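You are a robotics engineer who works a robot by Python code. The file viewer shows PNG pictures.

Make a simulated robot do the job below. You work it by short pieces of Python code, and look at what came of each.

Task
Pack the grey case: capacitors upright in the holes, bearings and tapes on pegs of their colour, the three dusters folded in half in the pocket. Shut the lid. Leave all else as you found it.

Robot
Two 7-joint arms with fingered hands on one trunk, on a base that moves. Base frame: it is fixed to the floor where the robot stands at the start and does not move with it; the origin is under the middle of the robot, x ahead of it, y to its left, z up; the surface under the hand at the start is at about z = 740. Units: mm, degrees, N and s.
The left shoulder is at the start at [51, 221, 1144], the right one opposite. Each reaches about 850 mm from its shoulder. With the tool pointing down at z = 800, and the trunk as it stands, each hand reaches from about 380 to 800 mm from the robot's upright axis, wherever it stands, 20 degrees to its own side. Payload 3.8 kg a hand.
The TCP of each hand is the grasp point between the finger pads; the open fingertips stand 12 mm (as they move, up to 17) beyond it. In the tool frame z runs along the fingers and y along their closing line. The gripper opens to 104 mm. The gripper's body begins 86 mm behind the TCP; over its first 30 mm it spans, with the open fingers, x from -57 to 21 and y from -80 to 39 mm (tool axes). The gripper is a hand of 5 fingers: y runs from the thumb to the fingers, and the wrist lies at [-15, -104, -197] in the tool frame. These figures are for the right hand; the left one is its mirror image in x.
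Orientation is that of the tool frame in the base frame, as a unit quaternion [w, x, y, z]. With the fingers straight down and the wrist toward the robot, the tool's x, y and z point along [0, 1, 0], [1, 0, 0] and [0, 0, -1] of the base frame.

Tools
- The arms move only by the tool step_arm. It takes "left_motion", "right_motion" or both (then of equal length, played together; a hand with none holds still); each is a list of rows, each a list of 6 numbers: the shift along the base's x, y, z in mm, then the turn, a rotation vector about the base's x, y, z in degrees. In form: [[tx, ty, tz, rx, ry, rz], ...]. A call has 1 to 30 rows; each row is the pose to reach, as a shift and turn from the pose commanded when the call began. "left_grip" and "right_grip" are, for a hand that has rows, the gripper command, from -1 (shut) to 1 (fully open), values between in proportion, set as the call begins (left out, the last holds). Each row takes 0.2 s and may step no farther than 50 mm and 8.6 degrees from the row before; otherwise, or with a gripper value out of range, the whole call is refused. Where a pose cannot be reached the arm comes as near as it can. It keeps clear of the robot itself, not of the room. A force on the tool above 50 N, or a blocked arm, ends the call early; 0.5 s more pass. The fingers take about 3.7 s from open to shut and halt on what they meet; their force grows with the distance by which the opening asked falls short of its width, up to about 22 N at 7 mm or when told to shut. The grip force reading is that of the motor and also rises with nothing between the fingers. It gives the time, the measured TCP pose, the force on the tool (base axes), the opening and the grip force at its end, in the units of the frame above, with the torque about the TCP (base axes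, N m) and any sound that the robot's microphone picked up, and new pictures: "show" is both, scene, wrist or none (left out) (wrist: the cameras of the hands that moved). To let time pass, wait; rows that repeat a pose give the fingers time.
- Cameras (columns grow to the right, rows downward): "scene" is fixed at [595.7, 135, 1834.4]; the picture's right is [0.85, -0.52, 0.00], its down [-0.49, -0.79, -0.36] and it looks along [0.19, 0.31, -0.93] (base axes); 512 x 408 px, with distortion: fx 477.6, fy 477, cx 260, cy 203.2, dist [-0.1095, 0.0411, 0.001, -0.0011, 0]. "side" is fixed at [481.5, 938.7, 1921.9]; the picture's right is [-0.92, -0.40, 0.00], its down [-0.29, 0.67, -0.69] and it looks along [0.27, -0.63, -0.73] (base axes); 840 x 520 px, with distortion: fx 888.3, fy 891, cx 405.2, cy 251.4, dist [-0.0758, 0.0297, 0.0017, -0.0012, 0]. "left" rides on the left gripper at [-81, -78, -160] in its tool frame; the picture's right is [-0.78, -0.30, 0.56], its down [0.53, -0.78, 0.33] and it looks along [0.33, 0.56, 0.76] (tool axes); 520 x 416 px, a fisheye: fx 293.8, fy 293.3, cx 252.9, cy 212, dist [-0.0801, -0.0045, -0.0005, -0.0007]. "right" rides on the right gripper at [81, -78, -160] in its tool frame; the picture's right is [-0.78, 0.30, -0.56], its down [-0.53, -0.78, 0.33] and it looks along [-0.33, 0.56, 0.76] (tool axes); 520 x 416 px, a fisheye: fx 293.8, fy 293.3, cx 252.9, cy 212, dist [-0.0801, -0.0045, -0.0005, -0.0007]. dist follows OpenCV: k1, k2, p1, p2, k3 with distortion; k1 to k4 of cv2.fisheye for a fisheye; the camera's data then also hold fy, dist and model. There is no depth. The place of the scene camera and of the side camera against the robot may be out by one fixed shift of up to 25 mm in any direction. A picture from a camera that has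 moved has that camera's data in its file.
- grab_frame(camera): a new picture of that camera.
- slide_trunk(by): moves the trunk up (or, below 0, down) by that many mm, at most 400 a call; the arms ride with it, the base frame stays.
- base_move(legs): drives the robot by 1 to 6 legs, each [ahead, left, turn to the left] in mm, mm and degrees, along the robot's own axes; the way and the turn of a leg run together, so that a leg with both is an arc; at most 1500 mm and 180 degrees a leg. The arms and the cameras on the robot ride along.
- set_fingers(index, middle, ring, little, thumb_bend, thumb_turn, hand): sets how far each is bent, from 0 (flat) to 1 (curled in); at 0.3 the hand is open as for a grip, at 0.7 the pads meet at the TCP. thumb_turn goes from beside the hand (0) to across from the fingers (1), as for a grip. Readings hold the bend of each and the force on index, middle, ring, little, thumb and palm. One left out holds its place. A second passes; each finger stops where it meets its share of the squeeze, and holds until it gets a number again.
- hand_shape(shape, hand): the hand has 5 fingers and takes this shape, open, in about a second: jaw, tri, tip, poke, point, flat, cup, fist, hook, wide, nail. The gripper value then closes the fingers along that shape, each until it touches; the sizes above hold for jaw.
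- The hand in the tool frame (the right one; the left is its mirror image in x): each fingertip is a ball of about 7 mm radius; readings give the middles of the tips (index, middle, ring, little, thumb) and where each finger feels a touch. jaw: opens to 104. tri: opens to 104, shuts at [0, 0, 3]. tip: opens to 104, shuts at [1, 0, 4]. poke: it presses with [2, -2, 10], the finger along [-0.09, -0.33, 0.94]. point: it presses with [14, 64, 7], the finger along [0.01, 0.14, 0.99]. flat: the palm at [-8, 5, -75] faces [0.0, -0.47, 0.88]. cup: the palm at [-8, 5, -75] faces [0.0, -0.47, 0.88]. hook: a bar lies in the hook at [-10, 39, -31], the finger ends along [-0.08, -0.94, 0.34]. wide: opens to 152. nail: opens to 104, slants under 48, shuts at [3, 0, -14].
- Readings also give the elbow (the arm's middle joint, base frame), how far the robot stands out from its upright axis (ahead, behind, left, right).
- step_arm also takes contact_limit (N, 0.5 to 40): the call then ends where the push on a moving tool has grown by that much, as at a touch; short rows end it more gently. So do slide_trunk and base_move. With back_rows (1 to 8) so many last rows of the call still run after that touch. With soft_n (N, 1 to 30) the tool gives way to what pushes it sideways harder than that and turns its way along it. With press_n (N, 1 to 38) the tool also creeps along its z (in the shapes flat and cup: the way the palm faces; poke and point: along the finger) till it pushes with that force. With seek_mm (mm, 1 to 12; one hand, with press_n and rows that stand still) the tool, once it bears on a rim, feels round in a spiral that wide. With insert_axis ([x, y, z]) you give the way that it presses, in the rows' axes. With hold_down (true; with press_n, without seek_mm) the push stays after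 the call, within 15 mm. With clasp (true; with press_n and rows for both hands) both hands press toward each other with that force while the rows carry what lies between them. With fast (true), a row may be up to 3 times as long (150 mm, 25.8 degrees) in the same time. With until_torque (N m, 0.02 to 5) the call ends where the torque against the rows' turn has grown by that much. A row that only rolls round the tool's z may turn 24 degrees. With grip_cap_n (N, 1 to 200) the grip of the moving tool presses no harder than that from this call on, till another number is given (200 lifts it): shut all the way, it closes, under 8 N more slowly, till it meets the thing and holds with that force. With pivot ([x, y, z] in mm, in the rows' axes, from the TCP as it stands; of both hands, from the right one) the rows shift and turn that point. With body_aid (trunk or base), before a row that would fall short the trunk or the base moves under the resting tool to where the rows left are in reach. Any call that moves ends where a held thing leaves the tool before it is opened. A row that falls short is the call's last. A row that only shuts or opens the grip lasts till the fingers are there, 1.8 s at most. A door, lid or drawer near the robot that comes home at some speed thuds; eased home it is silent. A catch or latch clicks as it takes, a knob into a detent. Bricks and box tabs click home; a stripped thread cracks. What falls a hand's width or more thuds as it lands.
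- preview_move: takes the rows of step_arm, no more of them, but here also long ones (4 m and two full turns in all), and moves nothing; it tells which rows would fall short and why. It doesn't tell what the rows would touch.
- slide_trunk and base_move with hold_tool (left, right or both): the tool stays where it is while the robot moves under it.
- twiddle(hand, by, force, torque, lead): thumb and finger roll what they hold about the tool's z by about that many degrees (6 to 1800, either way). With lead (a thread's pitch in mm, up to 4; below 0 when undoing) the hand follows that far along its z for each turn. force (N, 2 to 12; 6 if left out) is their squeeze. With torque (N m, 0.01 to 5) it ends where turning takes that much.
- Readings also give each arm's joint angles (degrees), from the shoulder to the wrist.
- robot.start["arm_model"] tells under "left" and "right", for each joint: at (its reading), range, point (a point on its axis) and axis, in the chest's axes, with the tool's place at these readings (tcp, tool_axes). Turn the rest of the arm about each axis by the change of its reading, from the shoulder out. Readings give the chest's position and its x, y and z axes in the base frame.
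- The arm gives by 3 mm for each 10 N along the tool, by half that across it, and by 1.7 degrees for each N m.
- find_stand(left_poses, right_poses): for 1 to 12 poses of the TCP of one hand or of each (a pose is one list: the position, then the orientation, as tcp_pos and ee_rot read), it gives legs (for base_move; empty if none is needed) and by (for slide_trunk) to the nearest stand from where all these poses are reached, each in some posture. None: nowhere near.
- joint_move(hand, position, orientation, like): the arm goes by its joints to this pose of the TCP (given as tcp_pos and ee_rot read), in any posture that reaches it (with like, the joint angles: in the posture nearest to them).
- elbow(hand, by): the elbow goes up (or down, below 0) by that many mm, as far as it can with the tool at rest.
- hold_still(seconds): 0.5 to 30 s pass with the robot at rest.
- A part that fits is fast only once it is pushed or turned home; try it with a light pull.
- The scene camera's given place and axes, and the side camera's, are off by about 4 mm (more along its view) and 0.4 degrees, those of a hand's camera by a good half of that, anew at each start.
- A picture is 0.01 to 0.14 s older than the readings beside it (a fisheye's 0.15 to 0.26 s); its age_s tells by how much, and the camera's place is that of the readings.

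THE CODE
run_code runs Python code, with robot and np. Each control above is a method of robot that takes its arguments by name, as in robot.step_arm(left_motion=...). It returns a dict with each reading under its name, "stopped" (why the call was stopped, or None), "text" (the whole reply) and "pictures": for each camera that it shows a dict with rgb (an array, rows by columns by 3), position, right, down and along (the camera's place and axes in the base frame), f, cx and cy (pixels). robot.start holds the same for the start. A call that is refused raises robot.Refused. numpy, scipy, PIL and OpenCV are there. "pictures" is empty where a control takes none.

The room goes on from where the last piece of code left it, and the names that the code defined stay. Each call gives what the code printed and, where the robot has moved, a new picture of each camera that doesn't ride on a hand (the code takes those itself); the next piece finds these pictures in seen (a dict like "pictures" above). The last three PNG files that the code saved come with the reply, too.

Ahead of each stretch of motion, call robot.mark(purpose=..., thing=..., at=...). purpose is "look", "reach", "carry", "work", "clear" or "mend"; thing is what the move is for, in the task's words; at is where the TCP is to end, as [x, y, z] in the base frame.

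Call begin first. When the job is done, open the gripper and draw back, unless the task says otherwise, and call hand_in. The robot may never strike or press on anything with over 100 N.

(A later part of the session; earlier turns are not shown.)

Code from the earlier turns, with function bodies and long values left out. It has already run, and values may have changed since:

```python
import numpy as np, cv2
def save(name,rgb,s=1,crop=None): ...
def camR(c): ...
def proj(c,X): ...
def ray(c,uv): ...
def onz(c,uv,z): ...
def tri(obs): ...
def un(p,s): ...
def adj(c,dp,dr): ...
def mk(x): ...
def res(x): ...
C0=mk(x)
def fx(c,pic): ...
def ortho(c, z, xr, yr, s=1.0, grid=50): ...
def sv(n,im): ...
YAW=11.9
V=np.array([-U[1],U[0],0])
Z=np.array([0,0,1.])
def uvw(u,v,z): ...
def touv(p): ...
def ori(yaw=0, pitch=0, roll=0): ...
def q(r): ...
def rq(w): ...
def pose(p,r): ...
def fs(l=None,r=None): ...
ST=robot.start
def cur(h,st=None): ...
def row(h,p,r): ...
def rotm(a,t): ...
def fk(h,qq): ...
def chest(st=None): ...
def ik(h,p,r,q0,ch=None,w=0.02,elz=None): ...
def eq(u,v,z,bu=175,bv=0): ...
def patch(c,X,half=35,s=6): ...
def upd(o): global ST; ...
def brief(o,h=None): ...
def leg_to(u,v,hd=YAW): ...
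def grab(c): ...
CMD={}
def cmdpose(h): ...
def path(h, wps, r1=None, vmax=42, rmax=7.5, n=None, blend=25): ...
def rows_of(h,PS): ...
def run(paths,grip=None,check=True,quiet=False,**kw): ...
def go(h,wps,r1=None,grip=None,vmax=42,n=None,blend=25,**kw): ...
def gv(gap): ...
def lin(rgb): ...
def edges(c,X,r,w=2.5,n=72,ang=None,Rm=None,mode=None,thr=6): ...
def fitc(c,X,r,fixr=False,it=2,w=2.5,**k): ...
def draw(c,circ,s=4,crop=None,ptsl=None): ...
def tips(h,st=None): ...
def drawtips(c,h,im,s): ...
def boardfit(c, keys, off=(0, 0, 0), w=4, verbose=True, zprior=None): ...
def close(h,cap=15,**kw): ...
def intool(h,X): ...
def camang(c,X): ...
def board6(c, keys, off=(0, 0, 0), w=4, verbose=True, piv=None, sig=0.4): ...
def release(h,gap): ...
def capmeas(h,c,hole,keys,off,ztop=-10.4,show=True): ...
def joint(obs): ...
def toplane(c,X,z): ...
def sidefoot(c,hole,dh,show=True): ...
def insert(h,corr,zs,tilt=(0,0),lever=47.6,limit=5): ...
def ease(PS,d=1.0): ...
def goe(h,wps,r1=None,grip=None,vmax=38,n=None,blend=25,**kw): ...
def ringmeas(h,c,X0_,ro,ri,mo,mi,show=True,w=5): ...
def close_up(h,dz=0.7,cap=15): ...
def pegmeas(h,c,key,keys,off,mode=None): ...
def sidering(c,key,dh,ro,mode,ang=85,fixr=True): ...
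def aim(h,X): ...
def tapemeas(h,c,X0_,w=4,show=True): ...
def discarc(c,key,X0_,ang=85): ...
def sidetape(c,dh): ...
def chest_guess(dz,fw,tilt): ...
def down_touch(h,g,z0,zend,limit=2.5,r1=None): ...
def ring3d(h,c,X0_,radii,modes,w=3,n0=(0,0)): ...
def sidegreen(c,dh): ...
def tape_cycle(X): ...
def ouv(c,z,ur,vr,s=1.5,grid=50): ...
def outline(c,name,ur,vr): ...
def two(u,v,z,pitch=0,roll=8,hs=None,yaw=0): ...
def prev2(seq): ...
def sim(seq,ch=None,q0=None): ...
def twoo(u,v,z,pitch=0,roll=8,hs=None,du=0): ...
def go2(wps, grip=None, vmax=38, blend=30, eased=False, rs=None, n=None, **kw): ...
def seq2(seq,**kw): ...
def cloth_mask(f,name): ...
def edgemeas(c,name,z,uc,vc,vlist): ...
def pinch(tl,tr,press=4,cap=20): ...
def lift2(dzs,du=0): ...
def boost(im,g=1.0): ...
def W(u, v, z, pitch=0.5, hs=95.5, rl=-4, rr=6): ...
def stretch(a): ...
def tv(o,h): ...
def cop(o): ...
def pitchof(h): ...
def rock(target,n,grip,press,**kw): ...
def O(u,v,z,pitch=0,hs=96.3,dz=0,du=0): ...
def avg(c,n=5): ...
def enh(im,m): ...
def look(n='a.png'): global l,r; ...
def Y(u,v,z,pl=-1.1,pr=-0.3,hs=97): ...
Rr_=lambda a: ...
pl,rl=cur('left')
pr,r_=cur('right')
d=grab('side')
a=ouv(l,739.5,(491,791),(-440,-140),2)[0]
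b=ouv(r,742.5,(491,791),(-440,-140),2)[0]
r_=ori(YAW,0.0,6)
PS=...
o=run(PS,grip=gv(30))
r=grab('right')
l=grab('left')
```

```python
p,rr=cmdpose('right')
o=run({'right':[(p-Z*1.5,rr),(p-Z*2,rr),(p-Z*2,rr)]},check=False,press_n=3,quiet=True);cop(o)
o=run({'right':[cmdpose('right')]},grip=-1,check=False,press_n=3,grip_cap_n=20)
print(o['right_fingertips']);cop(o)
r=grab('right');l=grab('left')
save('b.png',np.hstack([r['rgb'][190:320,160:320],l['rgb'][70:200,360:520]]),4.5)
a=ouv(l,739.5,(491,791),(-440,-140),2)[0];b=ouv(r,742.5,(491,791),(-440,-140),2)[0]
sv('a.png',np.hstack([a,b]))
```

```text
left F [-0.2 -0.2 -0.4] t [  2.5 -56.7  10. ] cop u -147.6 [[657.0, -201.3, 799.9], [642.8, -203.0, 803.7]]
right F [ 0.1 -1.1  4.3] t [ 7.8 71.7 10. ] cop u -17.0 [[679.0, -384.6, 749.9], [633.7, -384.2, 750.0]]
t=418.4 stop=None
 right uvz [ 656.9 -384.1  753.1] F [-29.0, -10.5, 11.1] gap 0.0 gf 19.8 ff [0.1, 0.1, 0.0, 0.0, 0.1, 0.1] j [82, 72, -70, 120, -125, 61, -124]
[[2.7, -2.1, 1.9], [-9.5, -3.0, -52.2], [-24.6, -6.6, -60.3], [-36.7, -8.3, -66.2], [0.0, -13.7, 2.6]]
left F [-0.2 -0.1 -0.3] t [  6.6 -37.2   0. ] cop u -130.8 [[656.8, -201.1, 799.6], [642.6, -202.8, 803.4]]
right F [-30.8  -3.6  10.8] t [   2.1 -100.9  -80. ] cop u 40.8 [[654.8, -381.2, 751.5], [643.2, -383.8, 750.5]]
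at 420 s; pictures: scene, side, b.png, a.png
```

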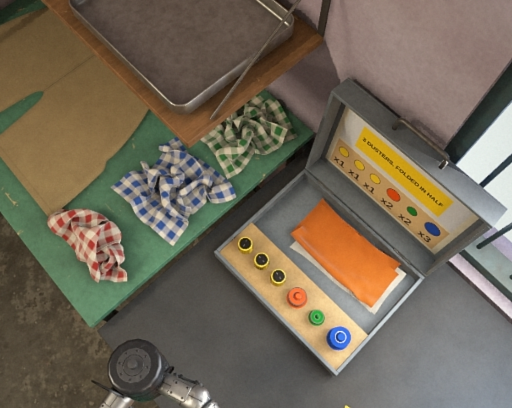

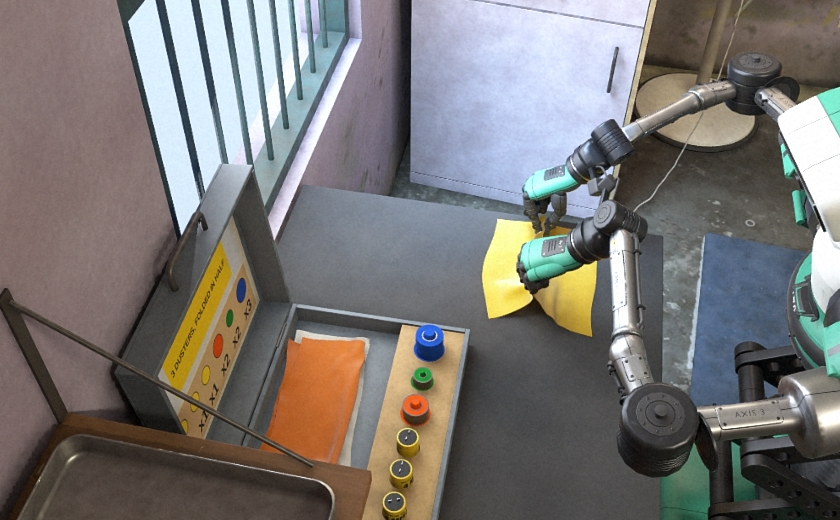

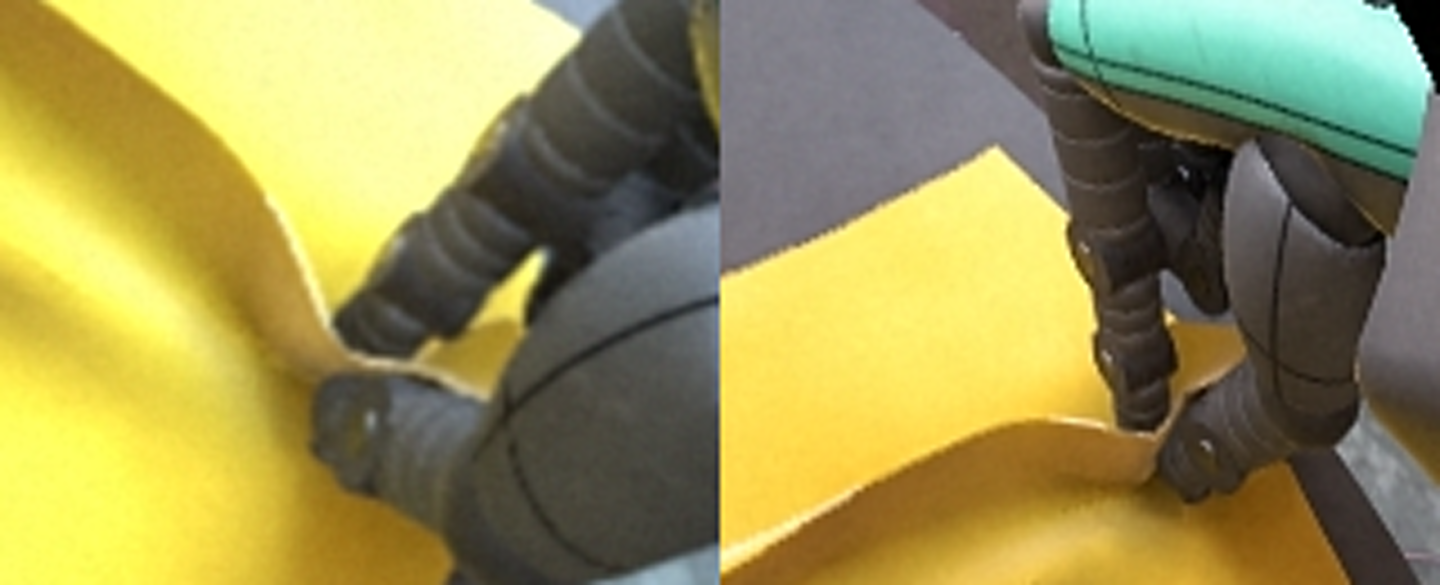

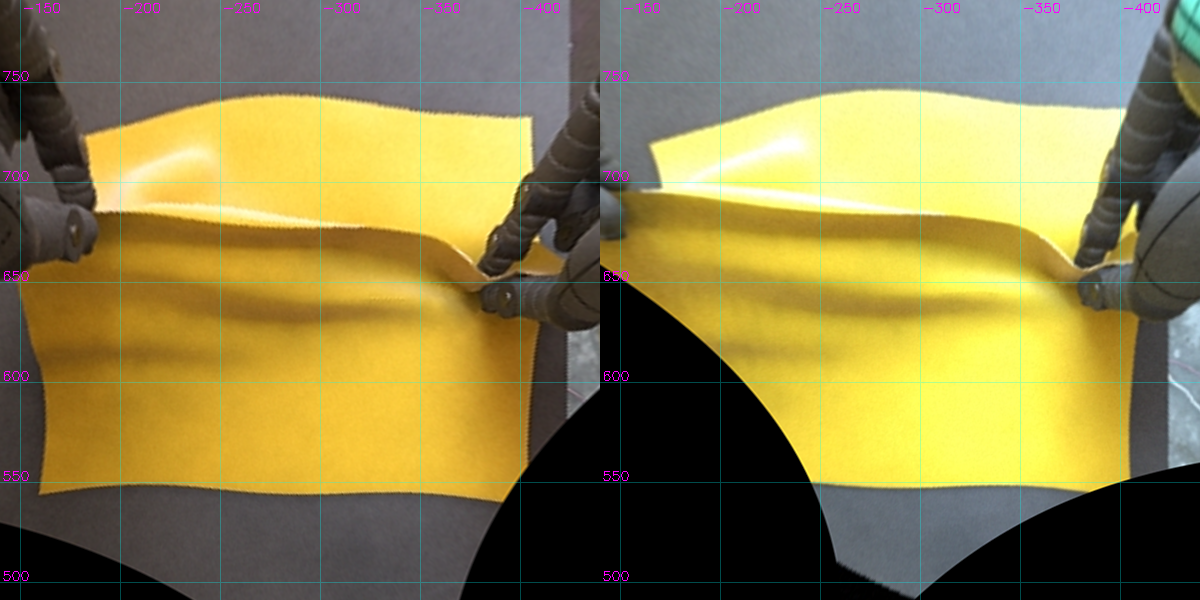

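```python
CMD.clear()
robot.mark(purpose='carry',thing='yellow duster',at=[float(x) for x in uvw(920,160,778)])
pl,rl=cur('left');pr,r_=cur('right')
dr=[4,10,18,28,40,54,70,86,102,118,132,142,146,146.5];dl=[0,0,0,1,6,18,34,50,66,82,96,106,110,110.5]
PS={'left':[(pl+uvw(0,0,z),rl) for z in dl],'right':[(pr+uvw(0,-4*min(1,z/40),z),r_) for z in dr]}
o=run(PS)
for h in('left','right'): print(o[h+'_fingertips'],np.round([touv(t) for t in tips(h)],1)[[0,4]].tolist())
r=grab('right');l=grab('left');d=grab('side')
save('b.png',np.hstack([l['rgb'],r['rgb']]),1.4);save('c.png',d['rgb'],5,(450,160,630,350))
```

```text
t=423.6 stop=None
 left uvz [ 640.3 -201.2  913. ] F [0.3, -0.4, -1.1] gap 10.6 gf 19.2 ff [0.0, 0.0, 0.0, 0.1, 0.0, 0.0] j [109, 19, -72, 103, 59, -96, 80]
 right uvz [ 657.  -389.   898.8] F [0.3, -0.5, 0.1] gap 0.0 gf 20.5 ff [0.0, 0.0, 0.1, 0.1, 0.1, 0.1] j [96, 70, -59, 118, -109, 79, -132]
[[0.3, 16.9, 3.1], [7.4, -2.6, -58.5], [24.8, -4.2, -64.8], [36.6, -5.6, -69.8], [-1.7, 2.6, -0.3]] [[657.1, -201.2, 909.6], [642.9, -202.9, 913.4]]
[[3.5, -0.3, 3.4], [-9.1, -1.5, -59.5], [-25.7, -3.5, -65.9], [-37.6, -4.9, -70.5], [0.1, -13.3, 2.4]] [[656.7, -385.2, 895.8], [643.7, -388.7, 896.4]]
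at 425 s; pictures: scene, side, b.png, c.png
```

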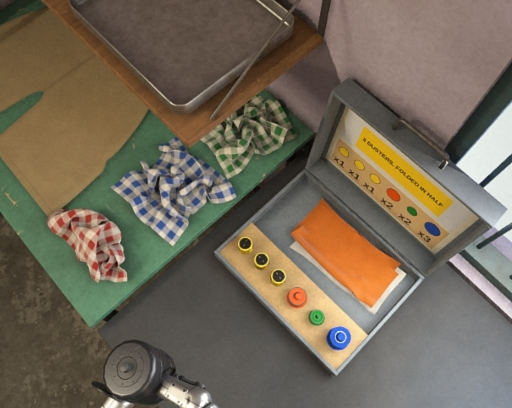

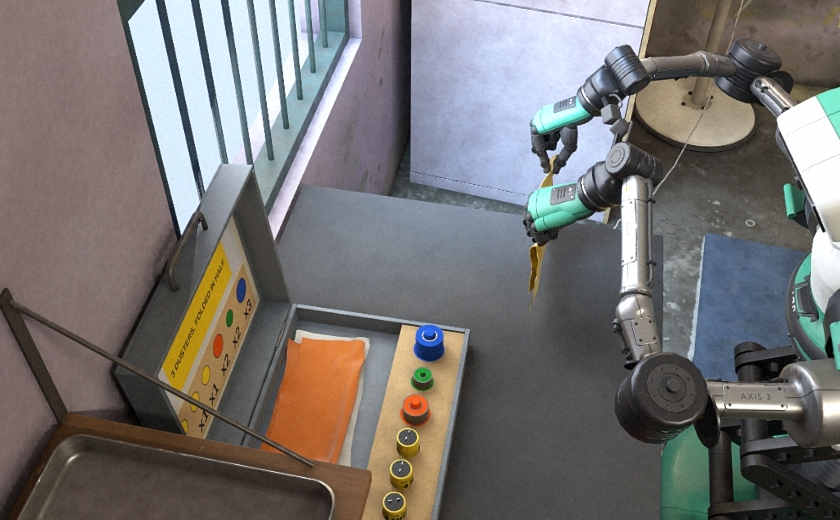

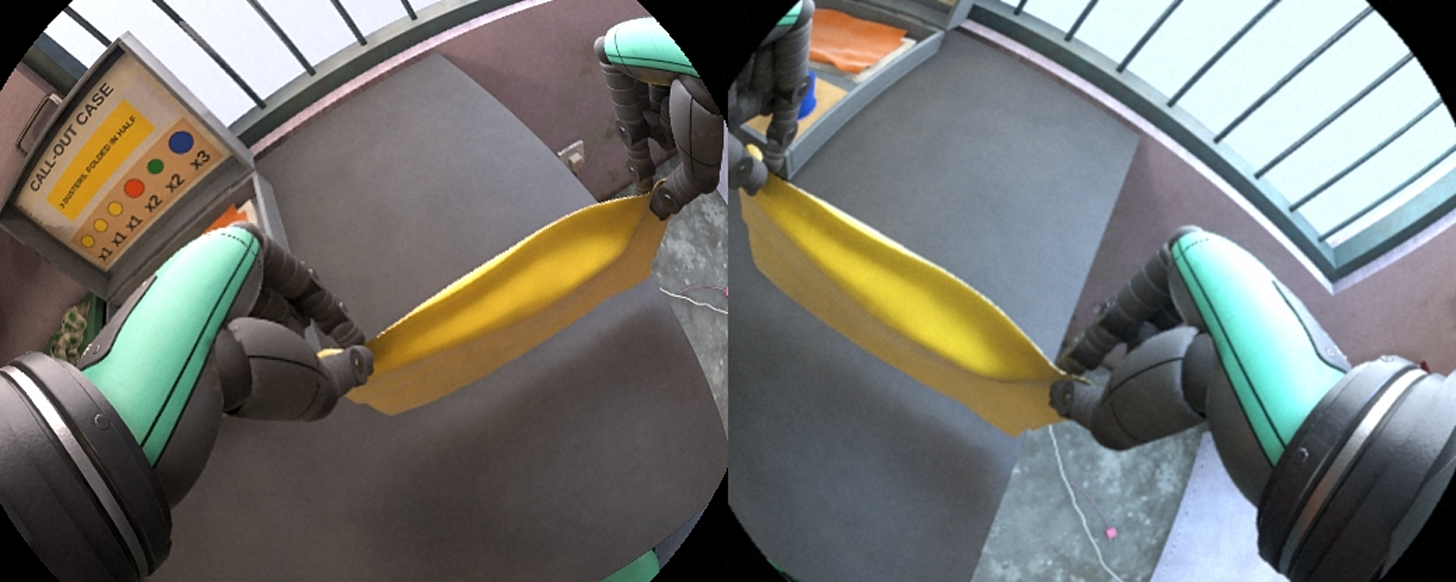

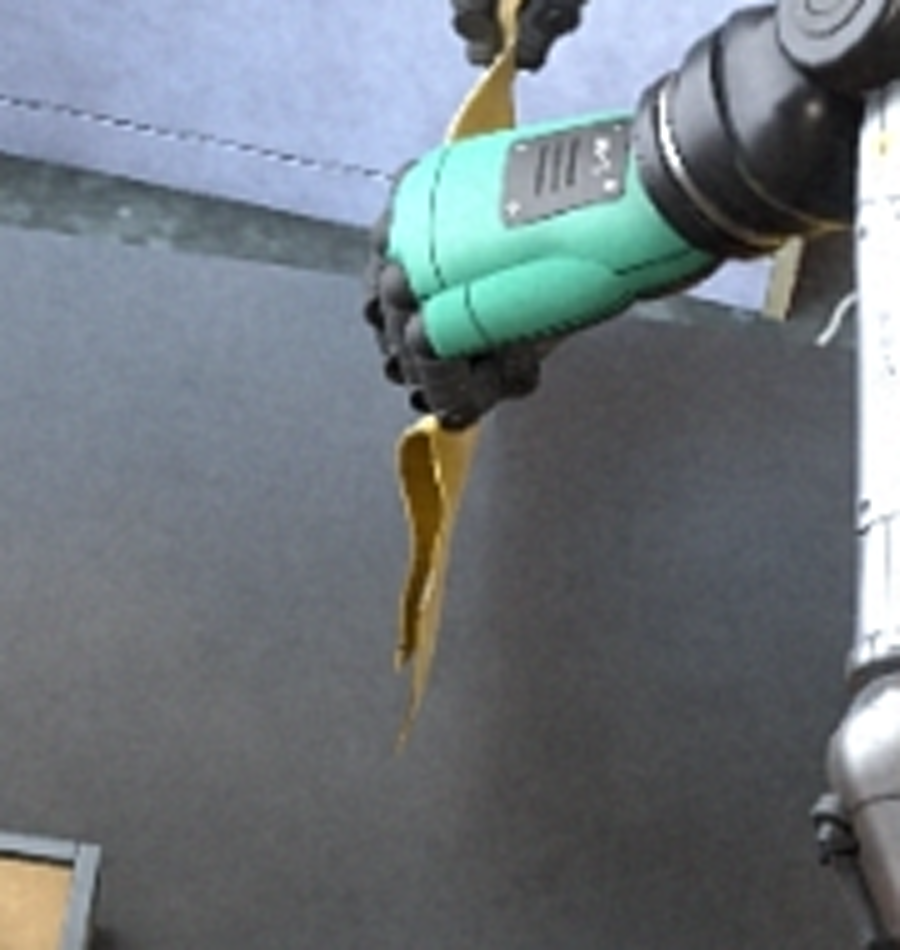

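```python
d=grab('side')
for p in((400,755),(398,668)):
    px=np.array([450+p[0]/5,160+p[1]/5]);v=ray(d,px)[0];c=np.array(d['position']);t=(-171-c@V)/(v@V);print(touv(c+t*v))
def Yc(u,v,z,pitch=0,hs=94,dz=-14,du=0):
    # pinch line u (told), centre v, left TCP z ; pinch points sit at tool y=+10 (left) and -7 (right)
    out={}
    for h,s,y,z_,d_ in(('left',1,9.7,0,0),('right',-1,-6.8,dz,du)):
        rr=ori(YAW,pitch,-6*s);out[h]=(uvw(u+d_,v+s*hs,z+z_)-rr.apply([0,y,0]),rr)
    return out
for h in('left','right'): print(touv(Yc(650,-295,913)[h][0]),touv(cmdpose(h)[0]))
o=seq2([Yc(655,-270,955),Yc(665,-165,975)],vmax=28,blend=40)
leg=leg_to(229,-28);print(leg)
o=upd(robot.base_move(legs=[leg]));CMD.clear();brief(o);print(o['robot x, y, heading'],touv(np.r_[o['robot x, y, heading'][:2],0]))
seq=[Yc(880,30,975,4),Yc(995,78,950,8),Yc(1001,78,902,8)]
seqB=[Yc(990,78,866,8),Yc(1006,78,850,10),Yc(912,78,770,18,dz=3,du=10)]
prev2(seq+seqB);sim(seq[-1:]+seqB[-2:])
```

```text
[ 652.7 -171.   763.9]
[ 657.9 -171.   807.1]
[ 640.3 -201.   913. ] [ 640.  -201.2  913.5]
[ 656.8 -389.   899. ] [ 656.9 -388.1  899.6]
t=431.0 stop=None
 left uvz [655.6 -70.9 974.9] F [0.4, -0.4, -0.4] gap 10.6 gf 19.8 ff [0.0, 0.0, 0.1, 0.0, 0.1, 0.0] j [112, 39, -64, 110, 68, -96, 66]
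 right uvz [ 671.3 -259.3  960. ] F [0.3, -0.6, 0.7] gap 0.0 gf 19.8 ff [0.0, 0.1, 0.0, 0.1, 0.1, 0.0] j [108, 44, -62, 110, -113, 93, -119]
 elbows [ 440.6  238.2 1025.1] [ 424.1 -553.2 1010. ]
[130.98248109618882, 113.55375653065876, 0.0]
t=434.3 stop=stopped in leg 1: the force on the tool passed its limit at 72 N (the readings are from after the stop); the commanded pose is now the measured one
 left uvz [782.2  40.4 974.7] F [0.6, -0.6, -0.6] gap 10.6 gf 19.9 ff [0.0, 0.0, 0.0, 0.0, 0.1, 0.0] j [112, 39, -64, 109, 68, -96, 66]
 right uvz [ 797.8 -148.2  960.6] F [0.2, -0.1, 0.0] gap 0.0 gf 20.1 ff [0.1, 0.0, 0.0, 0.0, 0.0, 0.0] j [108, 44, -62, 110, -113, 93, -119]
[222.1, 11.8, 11.7] [219.8 -34.3   0. ]
['every row is in reach']
left [991.4 172.  900.7] [104  37 -68  70  61 -65  34] 0.0 elbow [573.5 342.2 991.2]
left [996.4 172.  848.3] [ 99  39 -70  72  57 -58  37] 0.0 elbow [567.3 348.6 967.6]
left [902.8 172.  767. ] [ 81  57 -70 105  33 -50  61] 0.0 elbow [489.9 417.7 926.2]
right [1007.7  -16.   888.9] [ 109    3  -75   46 -128   64 -133] 0.0 elbow [ 616.1 -243.7 1009.4]
right [1012.7  -16.   837.2] [ 104    5  -77   49 -132   59 -129] 0.0 elbow [ 615.8 -251.3  982.7]
right [928.5 -16.  775.1] [  93   21  -81   86 -155   65 -104] 0.0 elbow [ 596.2 -331.9  926.8]
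at 435 s; hardest force stop 72 N; pictures: scene, side
```

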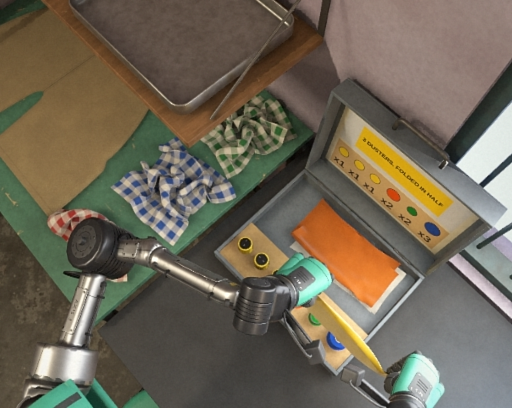

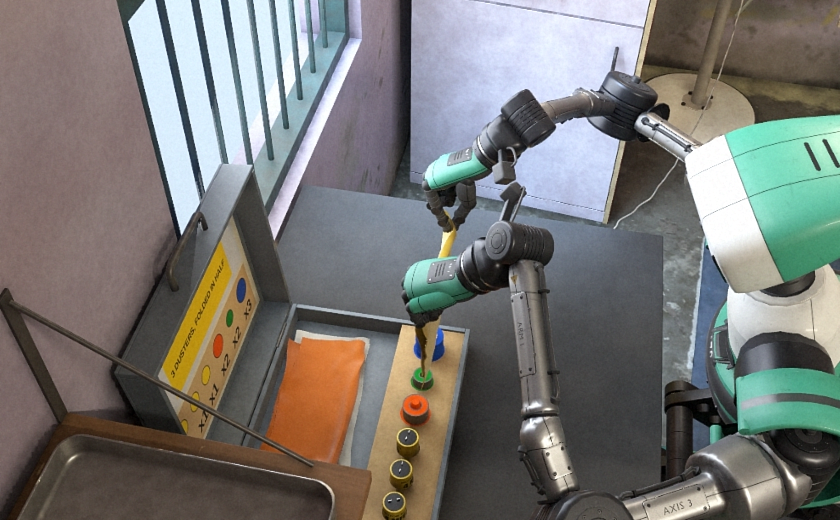

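```python
print(ST['text'])
s=grab('scene');d=grab('side');r=grab('right');l=grab('left')
print(C0.keys())
def diffim(a,b): 
    return np.clip(np.abs(cv2.GaussianBlur(a.astype(np.float32),(0,0),0.8)-cv2.GaussianBlur(b.astype(np.float32),(0,0),0.8))*3,0,255).astype(np.uint8)
save('a.png',diffim(s['rgb'],C0['scene']['rgb']),2);save('c.png',diffim(d['rgb'],C0['side']['rgb']),1.5)
save('b.png',np.hstack([l['rgb'],r['rgb']]),1.4)
```

```text
time_s: 434.3
left_tcp_pos: [757.1, 200.8, 974.7]
left_ee_rot: [0.038, 0.631, 0.774, -0.032]
left_contact_force: [0.6, -0.6, -0.6]
left_torque: [0.06, 0.01, -0.01]
left_finger_gap: 10.6
left_grasp_force: 19.9
left_shape: tip
left_bend: [0.62, 1.0, 1.0, 1.0, 0.7, 1.0]
left_finger forces: [0.0, 0.0, 0.0, 0.0, 0.1, 0.0]
left_fingertips: [[0.3, 16.9, 3.1], [7.4, -2.6, -58.5], [24.8, -4.2, -64.8], [36.6, -5.6, -69.8], [-1.7, 2.6, -0.3]]
left_joint angles: [111.5, 39.1, -64.0, 109.4, 68.1, -96.5, 65.7]
left_elbow: [482.9, 459.1, 1025.0]
right_tcp_pos: [811.2, 19.5, 960.6]
right_ee_rot: [-0.04, 0.631, 0.774, 0.034]
right_contact_force: [0.2, -0.1, 0.0]
right_torque: [0.02, 0.02, 0.04]
right_finger_gap: 0.0
right_grasp_force: 20.1
right_shape: tip
right_bend: [0.72, 1.0, 1.0, 1.0, 0.66, 1.0]
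right_finger forces: [0.1, 0.0, 0.0, 0.0, 0.0, 0.0]
right_fingertips: [[3.4, -3.2, 2.1], [-9.1, -1.5, -59.5], [-25.7, -3.5, -65.9], [-37.6, -4.9, -70.5], [-5.1, -12.5, 2.9]]
right_joint angles: [107.8, 44.5, -62.4, 109.5, -112.7, 93.4, -119.2]
right_elbow: [627.9, -319.1, 1011.1]
trunk travel left (down, up): [-100.0, 356.0]
robot x, y, heading: [222.1, 11.8, 11.7]
stands out: [620.0, 390.0, 460.0, 480.0]
chest position: [286.9, 26.0, 1013.9]
chest axes: [[0.9262, 0.1916, -0.3248], [-0.2026, 0.9793, 0.0], [0.3181, 0.0658, 0.9458]]
stops so far: 1, the hardest at 72 N
stopped in leg 1: the force on the tool passed its limit at 72 N (the readings are from after the stop); the commanded pose is now the measured one
dict_keys(['scene', 'side', 'left', 'right'])
at 440 s; pictures: a.png, c.png, b.png
```

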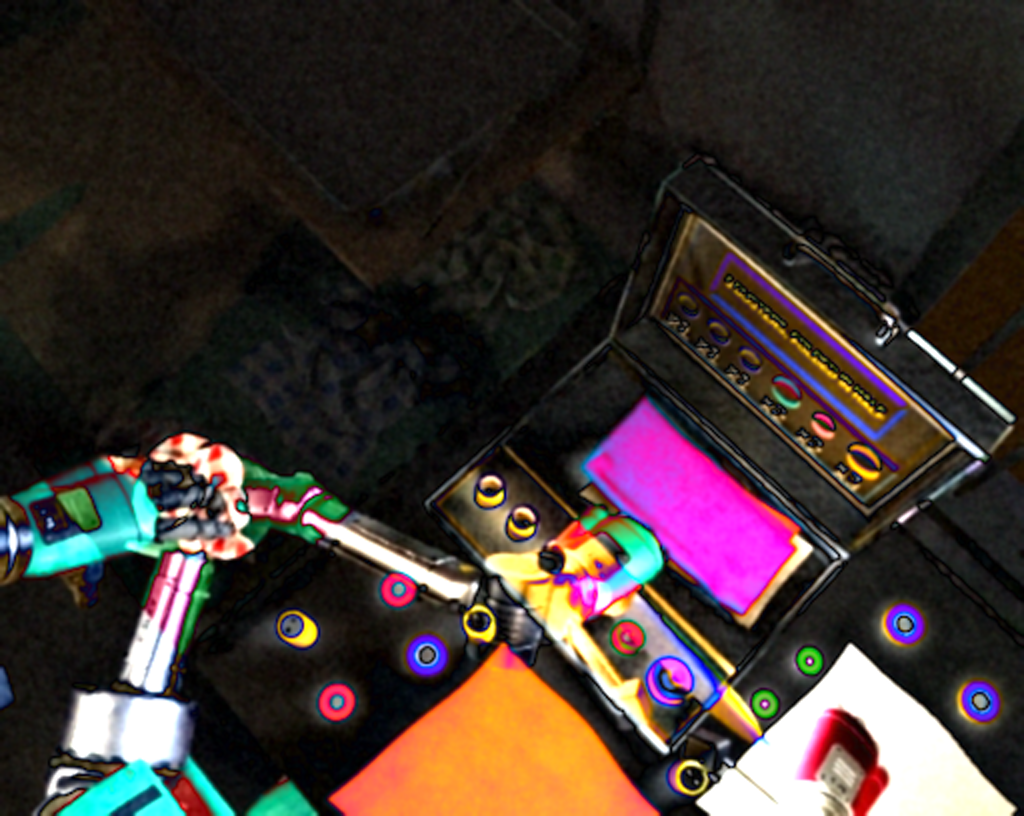

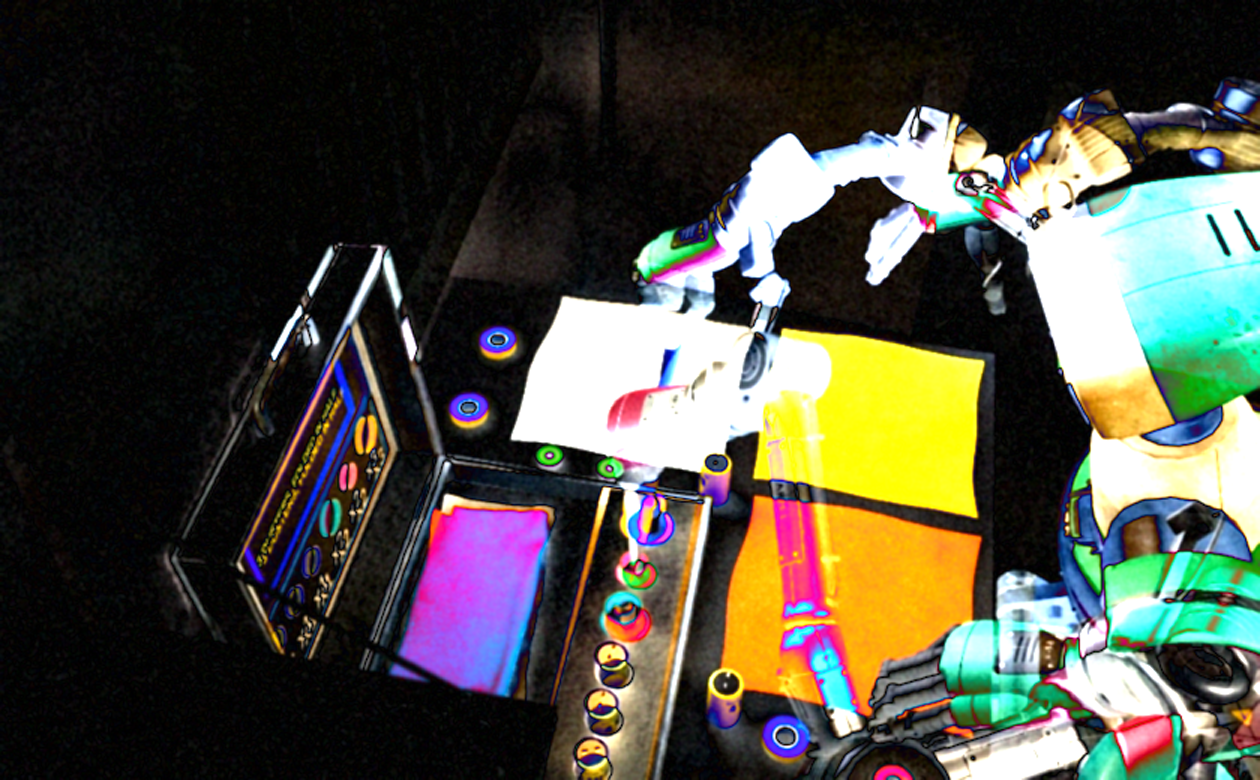

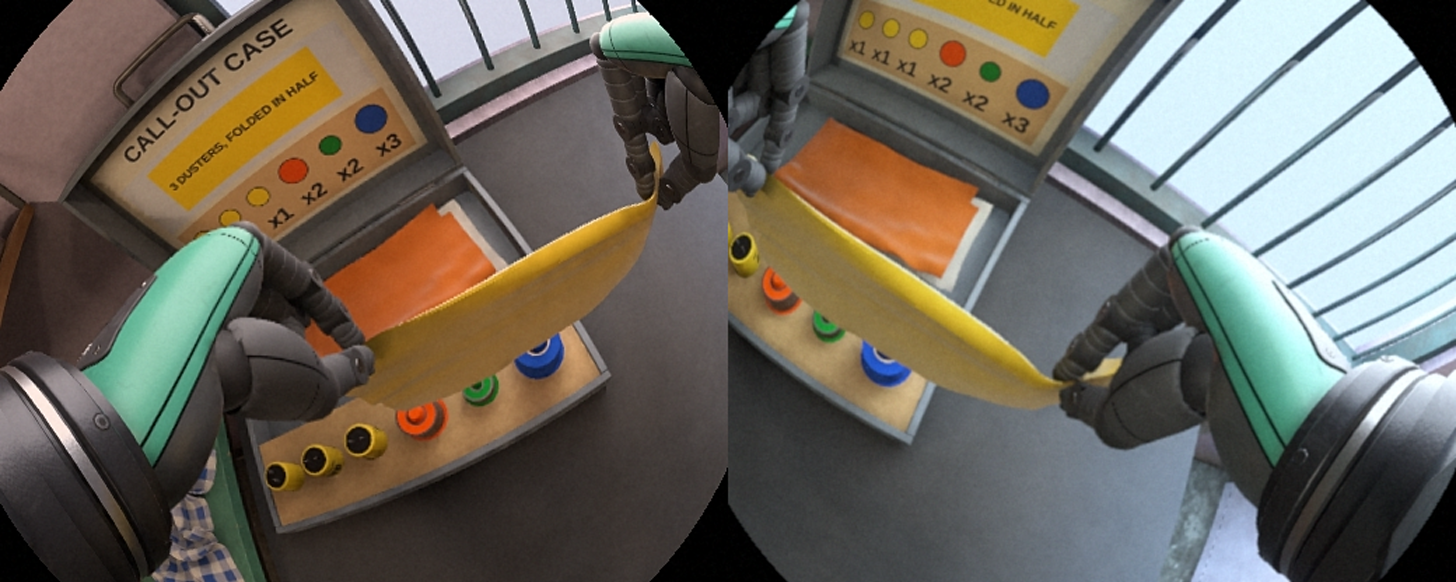

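```python
CMD.clear()
p,rr=cur('right')
o=run({'right':[(p,rr)]},check=False,grip_cap_n=9,quiet=True);print(o['right_fingertips'],o['right_grasp_force'],o['stopped'])
seq=[Yc(880,25,975,4),Yc(995,72,950,8),Yc(1001,72,905,8)]
robot.mark(purpose='carry',thing='yellow duster',at=[float(x) for x in Yc(912,72,772,16)['left'][0]])
o=seq2(seq,vmax=26,blend=35,eased=True)
print(o['left_fingertips'],o['right_fingertips'])
r=grab('right');l=grab('left');d=grab('side')
save('b.png',np.hstack([l['rgb'],r['rgb']]),1.4);save('c.png',d['rgb'],4,(200,270,400,480))
```

```text
[[3.4, -3.2, 2.1], [-9.1, -1.5, -59.5], [-25.7, -3.5, -65.9], [-37.6, -4.9, -70.5], [-6.3, -12.1, 2.5]] 10.3 None
t=447.5 stop=None
 left uvz [991.8 166.2 903.4] F [0.2, -0.4, -0.3] gap 10.8 gf 19.9 ff [0.0, 0.0, 0.1, 0.0, 0.0, 0.0] j [104, 36, -66, 69, 60, -66, 33]
 right uvz [1007.8  -21.4  892. ] F [0.8, -0.4, 0.1] gap 0.0 gf 8.9 ff [0.1, 0.0, 0.1, 0.0, 0.0, 0.0] j [109, 4, -74, 47, -128, 64, -134]
 elbows [576.1 337.5 990.1] [ 616.2 -248.4 1011. ]
[[0.3, 16.9, 3.1], [7.4, -2.8, -57.9], [24.8, -4.2, -64.8], [36.6, -5.6, -69.8], [-3.6, 3.3, -0.3]] [[3.0, -3.7, 1.5], [-9.1, -1.5, -59.5], [-25.7, -3.5, -65.9], [-37.6, -4.9, -70.5], [-6.1, -13.7, 2.3]]
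at 449 s; pictures: scene, side, b.png, c.png
```

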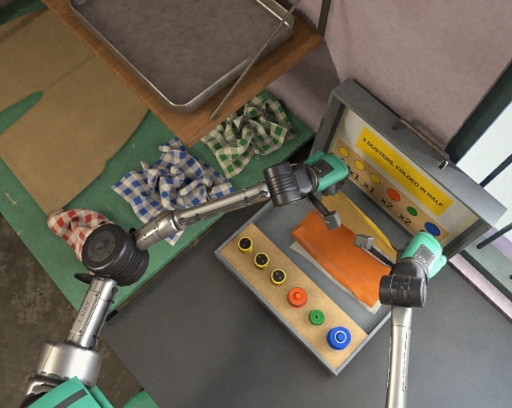

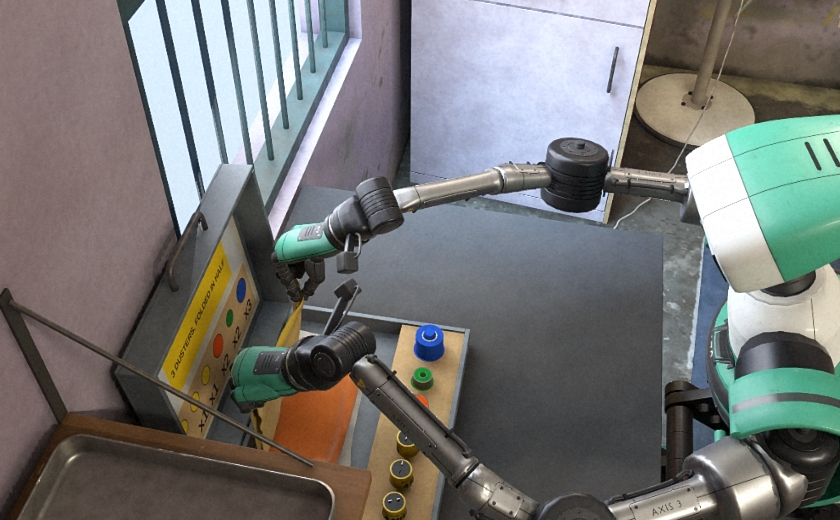

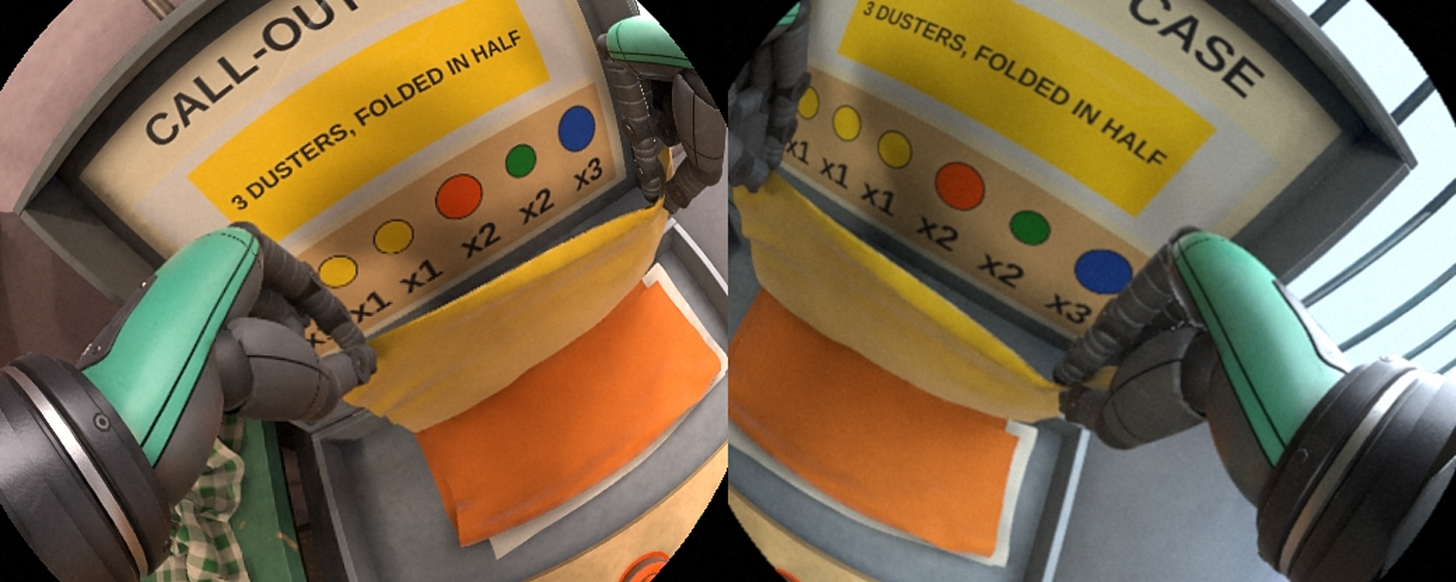

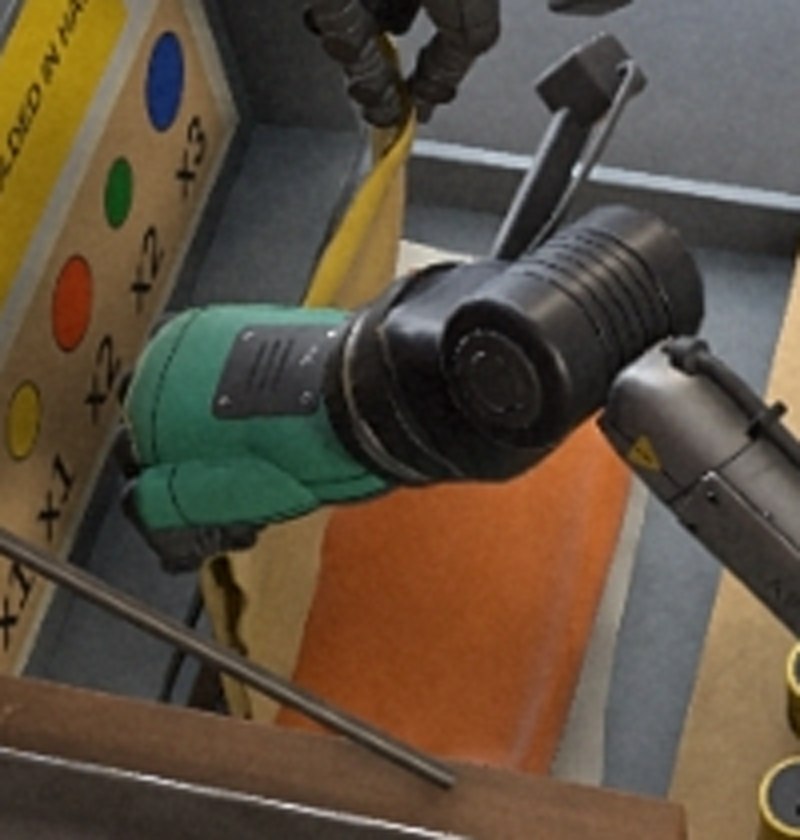

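```python
def atz(c,px,zs):
    return [touv(np.ravel(onz(c,np.array(px,float),z))).tolist() for z in zs]
print(atz(l,(297,309),(750,760,770)))
print(atz(r,(215.7,303),(770,780,790,800)))
print(atz(l,(640/1.4,285/1.4),(770,780,790,800)))
print(atz(r,((765-728)/1.4,288/1.4),(750,760,770)))
save('a.png',np.hstack([l['rgb'][140:330,230:490],r['rgb'][140:330,0:260]]),2.8)
```

```text
[[1010.6074398442879, 196.917700525677, 750.0], [1006.7470811918439, 193.8643568939869, 760.0], [1002.8867225393997, 190.8110132622968, 770.0]]
[[1025.3285710672853, -48.5307274367768, 770.0], [1021.0592650481262, -45.2684424315482, 780.0], [1016.789959028967, -42.006157426319604, 790.0], [1012.5206530098078, -38.743872421091005, 800.0]]
[[1012.3997720180861, -24.633107756891174, 770.0], [1008.2092138002589, -20.20834930530506, 780.0], [1004.0186555824316, -15.783590853718884, 790.0], [999.8280973646046, -11.358832402132794, 800.0]]
[[1012.6931071728002, 196.94976381456914, 750.0], [1009.1364930396323, 191.7298858692153, 760.0], [1005.5798789064646, 186.51000792386148, 770.0]]
at 449 s; pictures: a.png
```

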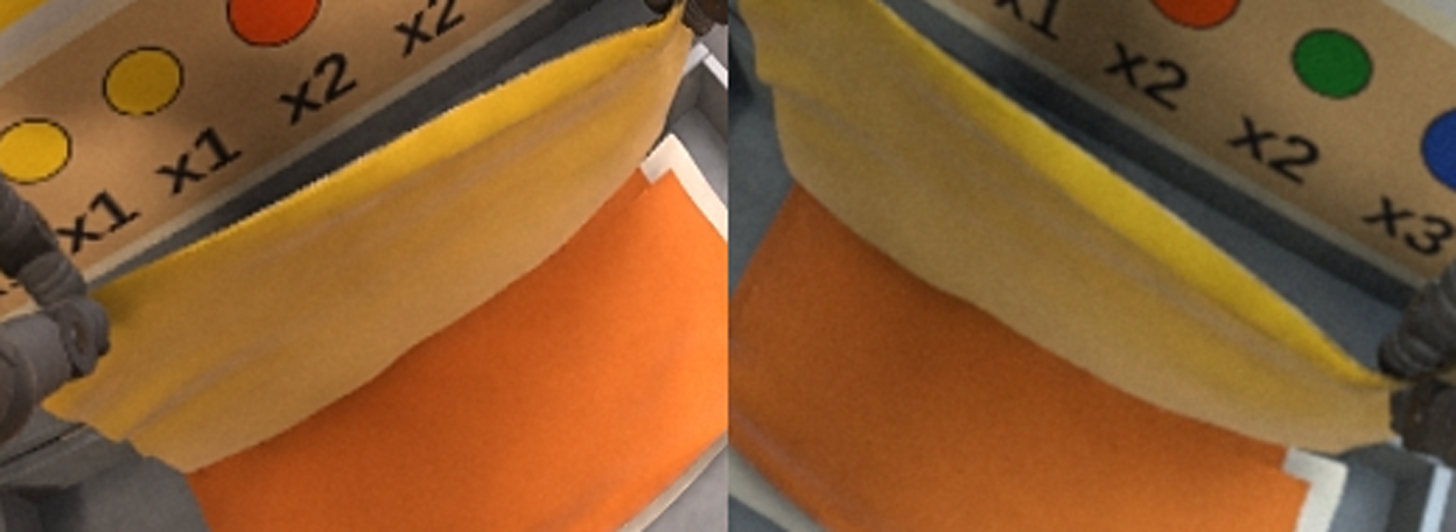

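```python
seqB=[Yc(995,72,896,8),Yc(987,72,880,8),Yc(984,72,866,8),Yc(1001,72,856,9),Yc(1001,72,842,10),Yc(982,72,822,12,dz=-11,du=3),Yc(950,72,797,14,dz=-5,du=8),Yc(921,72,777,16,dz=2,du=12)]
o=seq2(seqB,vmax=11,blend=7,eased=True)
print(o['left_fingertips'],o['right_fingertips'])
def look2():
    global l,r
    L=avg('left',2);Rr=avg('right',2);out=[]
    for c,z in((L,751),(Rr,754)):
        im,us,vs=ouv(c,z,(860,1045),(-90,230),3.2)
        out.append(np.clip(im,0,255).astype(np.uint8))
    sv('a.png',np.vstack(out));l,r=L,Rr
    save('b.png',np.hstack([L['rgb'],Rr['rgb']]).astype(np.uint8),1.4)
look2()
```

```text
t=454.3 stop=None
 left uvz [911.4 165.7 774.5] F [0.2, 0.9, 0.1] gap 10.8 gf 19.8 ff [0.0, 0.0, 0.0, 0.0, 0.1, 0.1] j [84, 55, -70, 102, 37, -52, 58]
 right uvz [938.6 -21.2 781.8] F [0.6, -0.6, -0.2] gap 0.0 gf 9.5 ff [0.0, 0.0, 0.0, 0.0, 0.1, 0.1] j [95, 20, -82, 82, -150, 64, -107]
 elbows [501.3 410.4 928.9] [ 599.8 -329.7  938.1]
[[0.3, 16.9, 3.1], [7.4, -2.8, -57.9], [24.8, -4.2, -64.8], [36.6, -5.6, -69.8], [-3.6, 3.3, -0.3]] [[3.0, -3.7, 1.5], [-9.1, -1.5, -59.5], [-25.7, -3.5, -65.9], [-37.6, -4.9, -70.5], [-6.1, -13.7, 2.3]]
at 454 s; pictures: scene, side, a.png, b.png
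```

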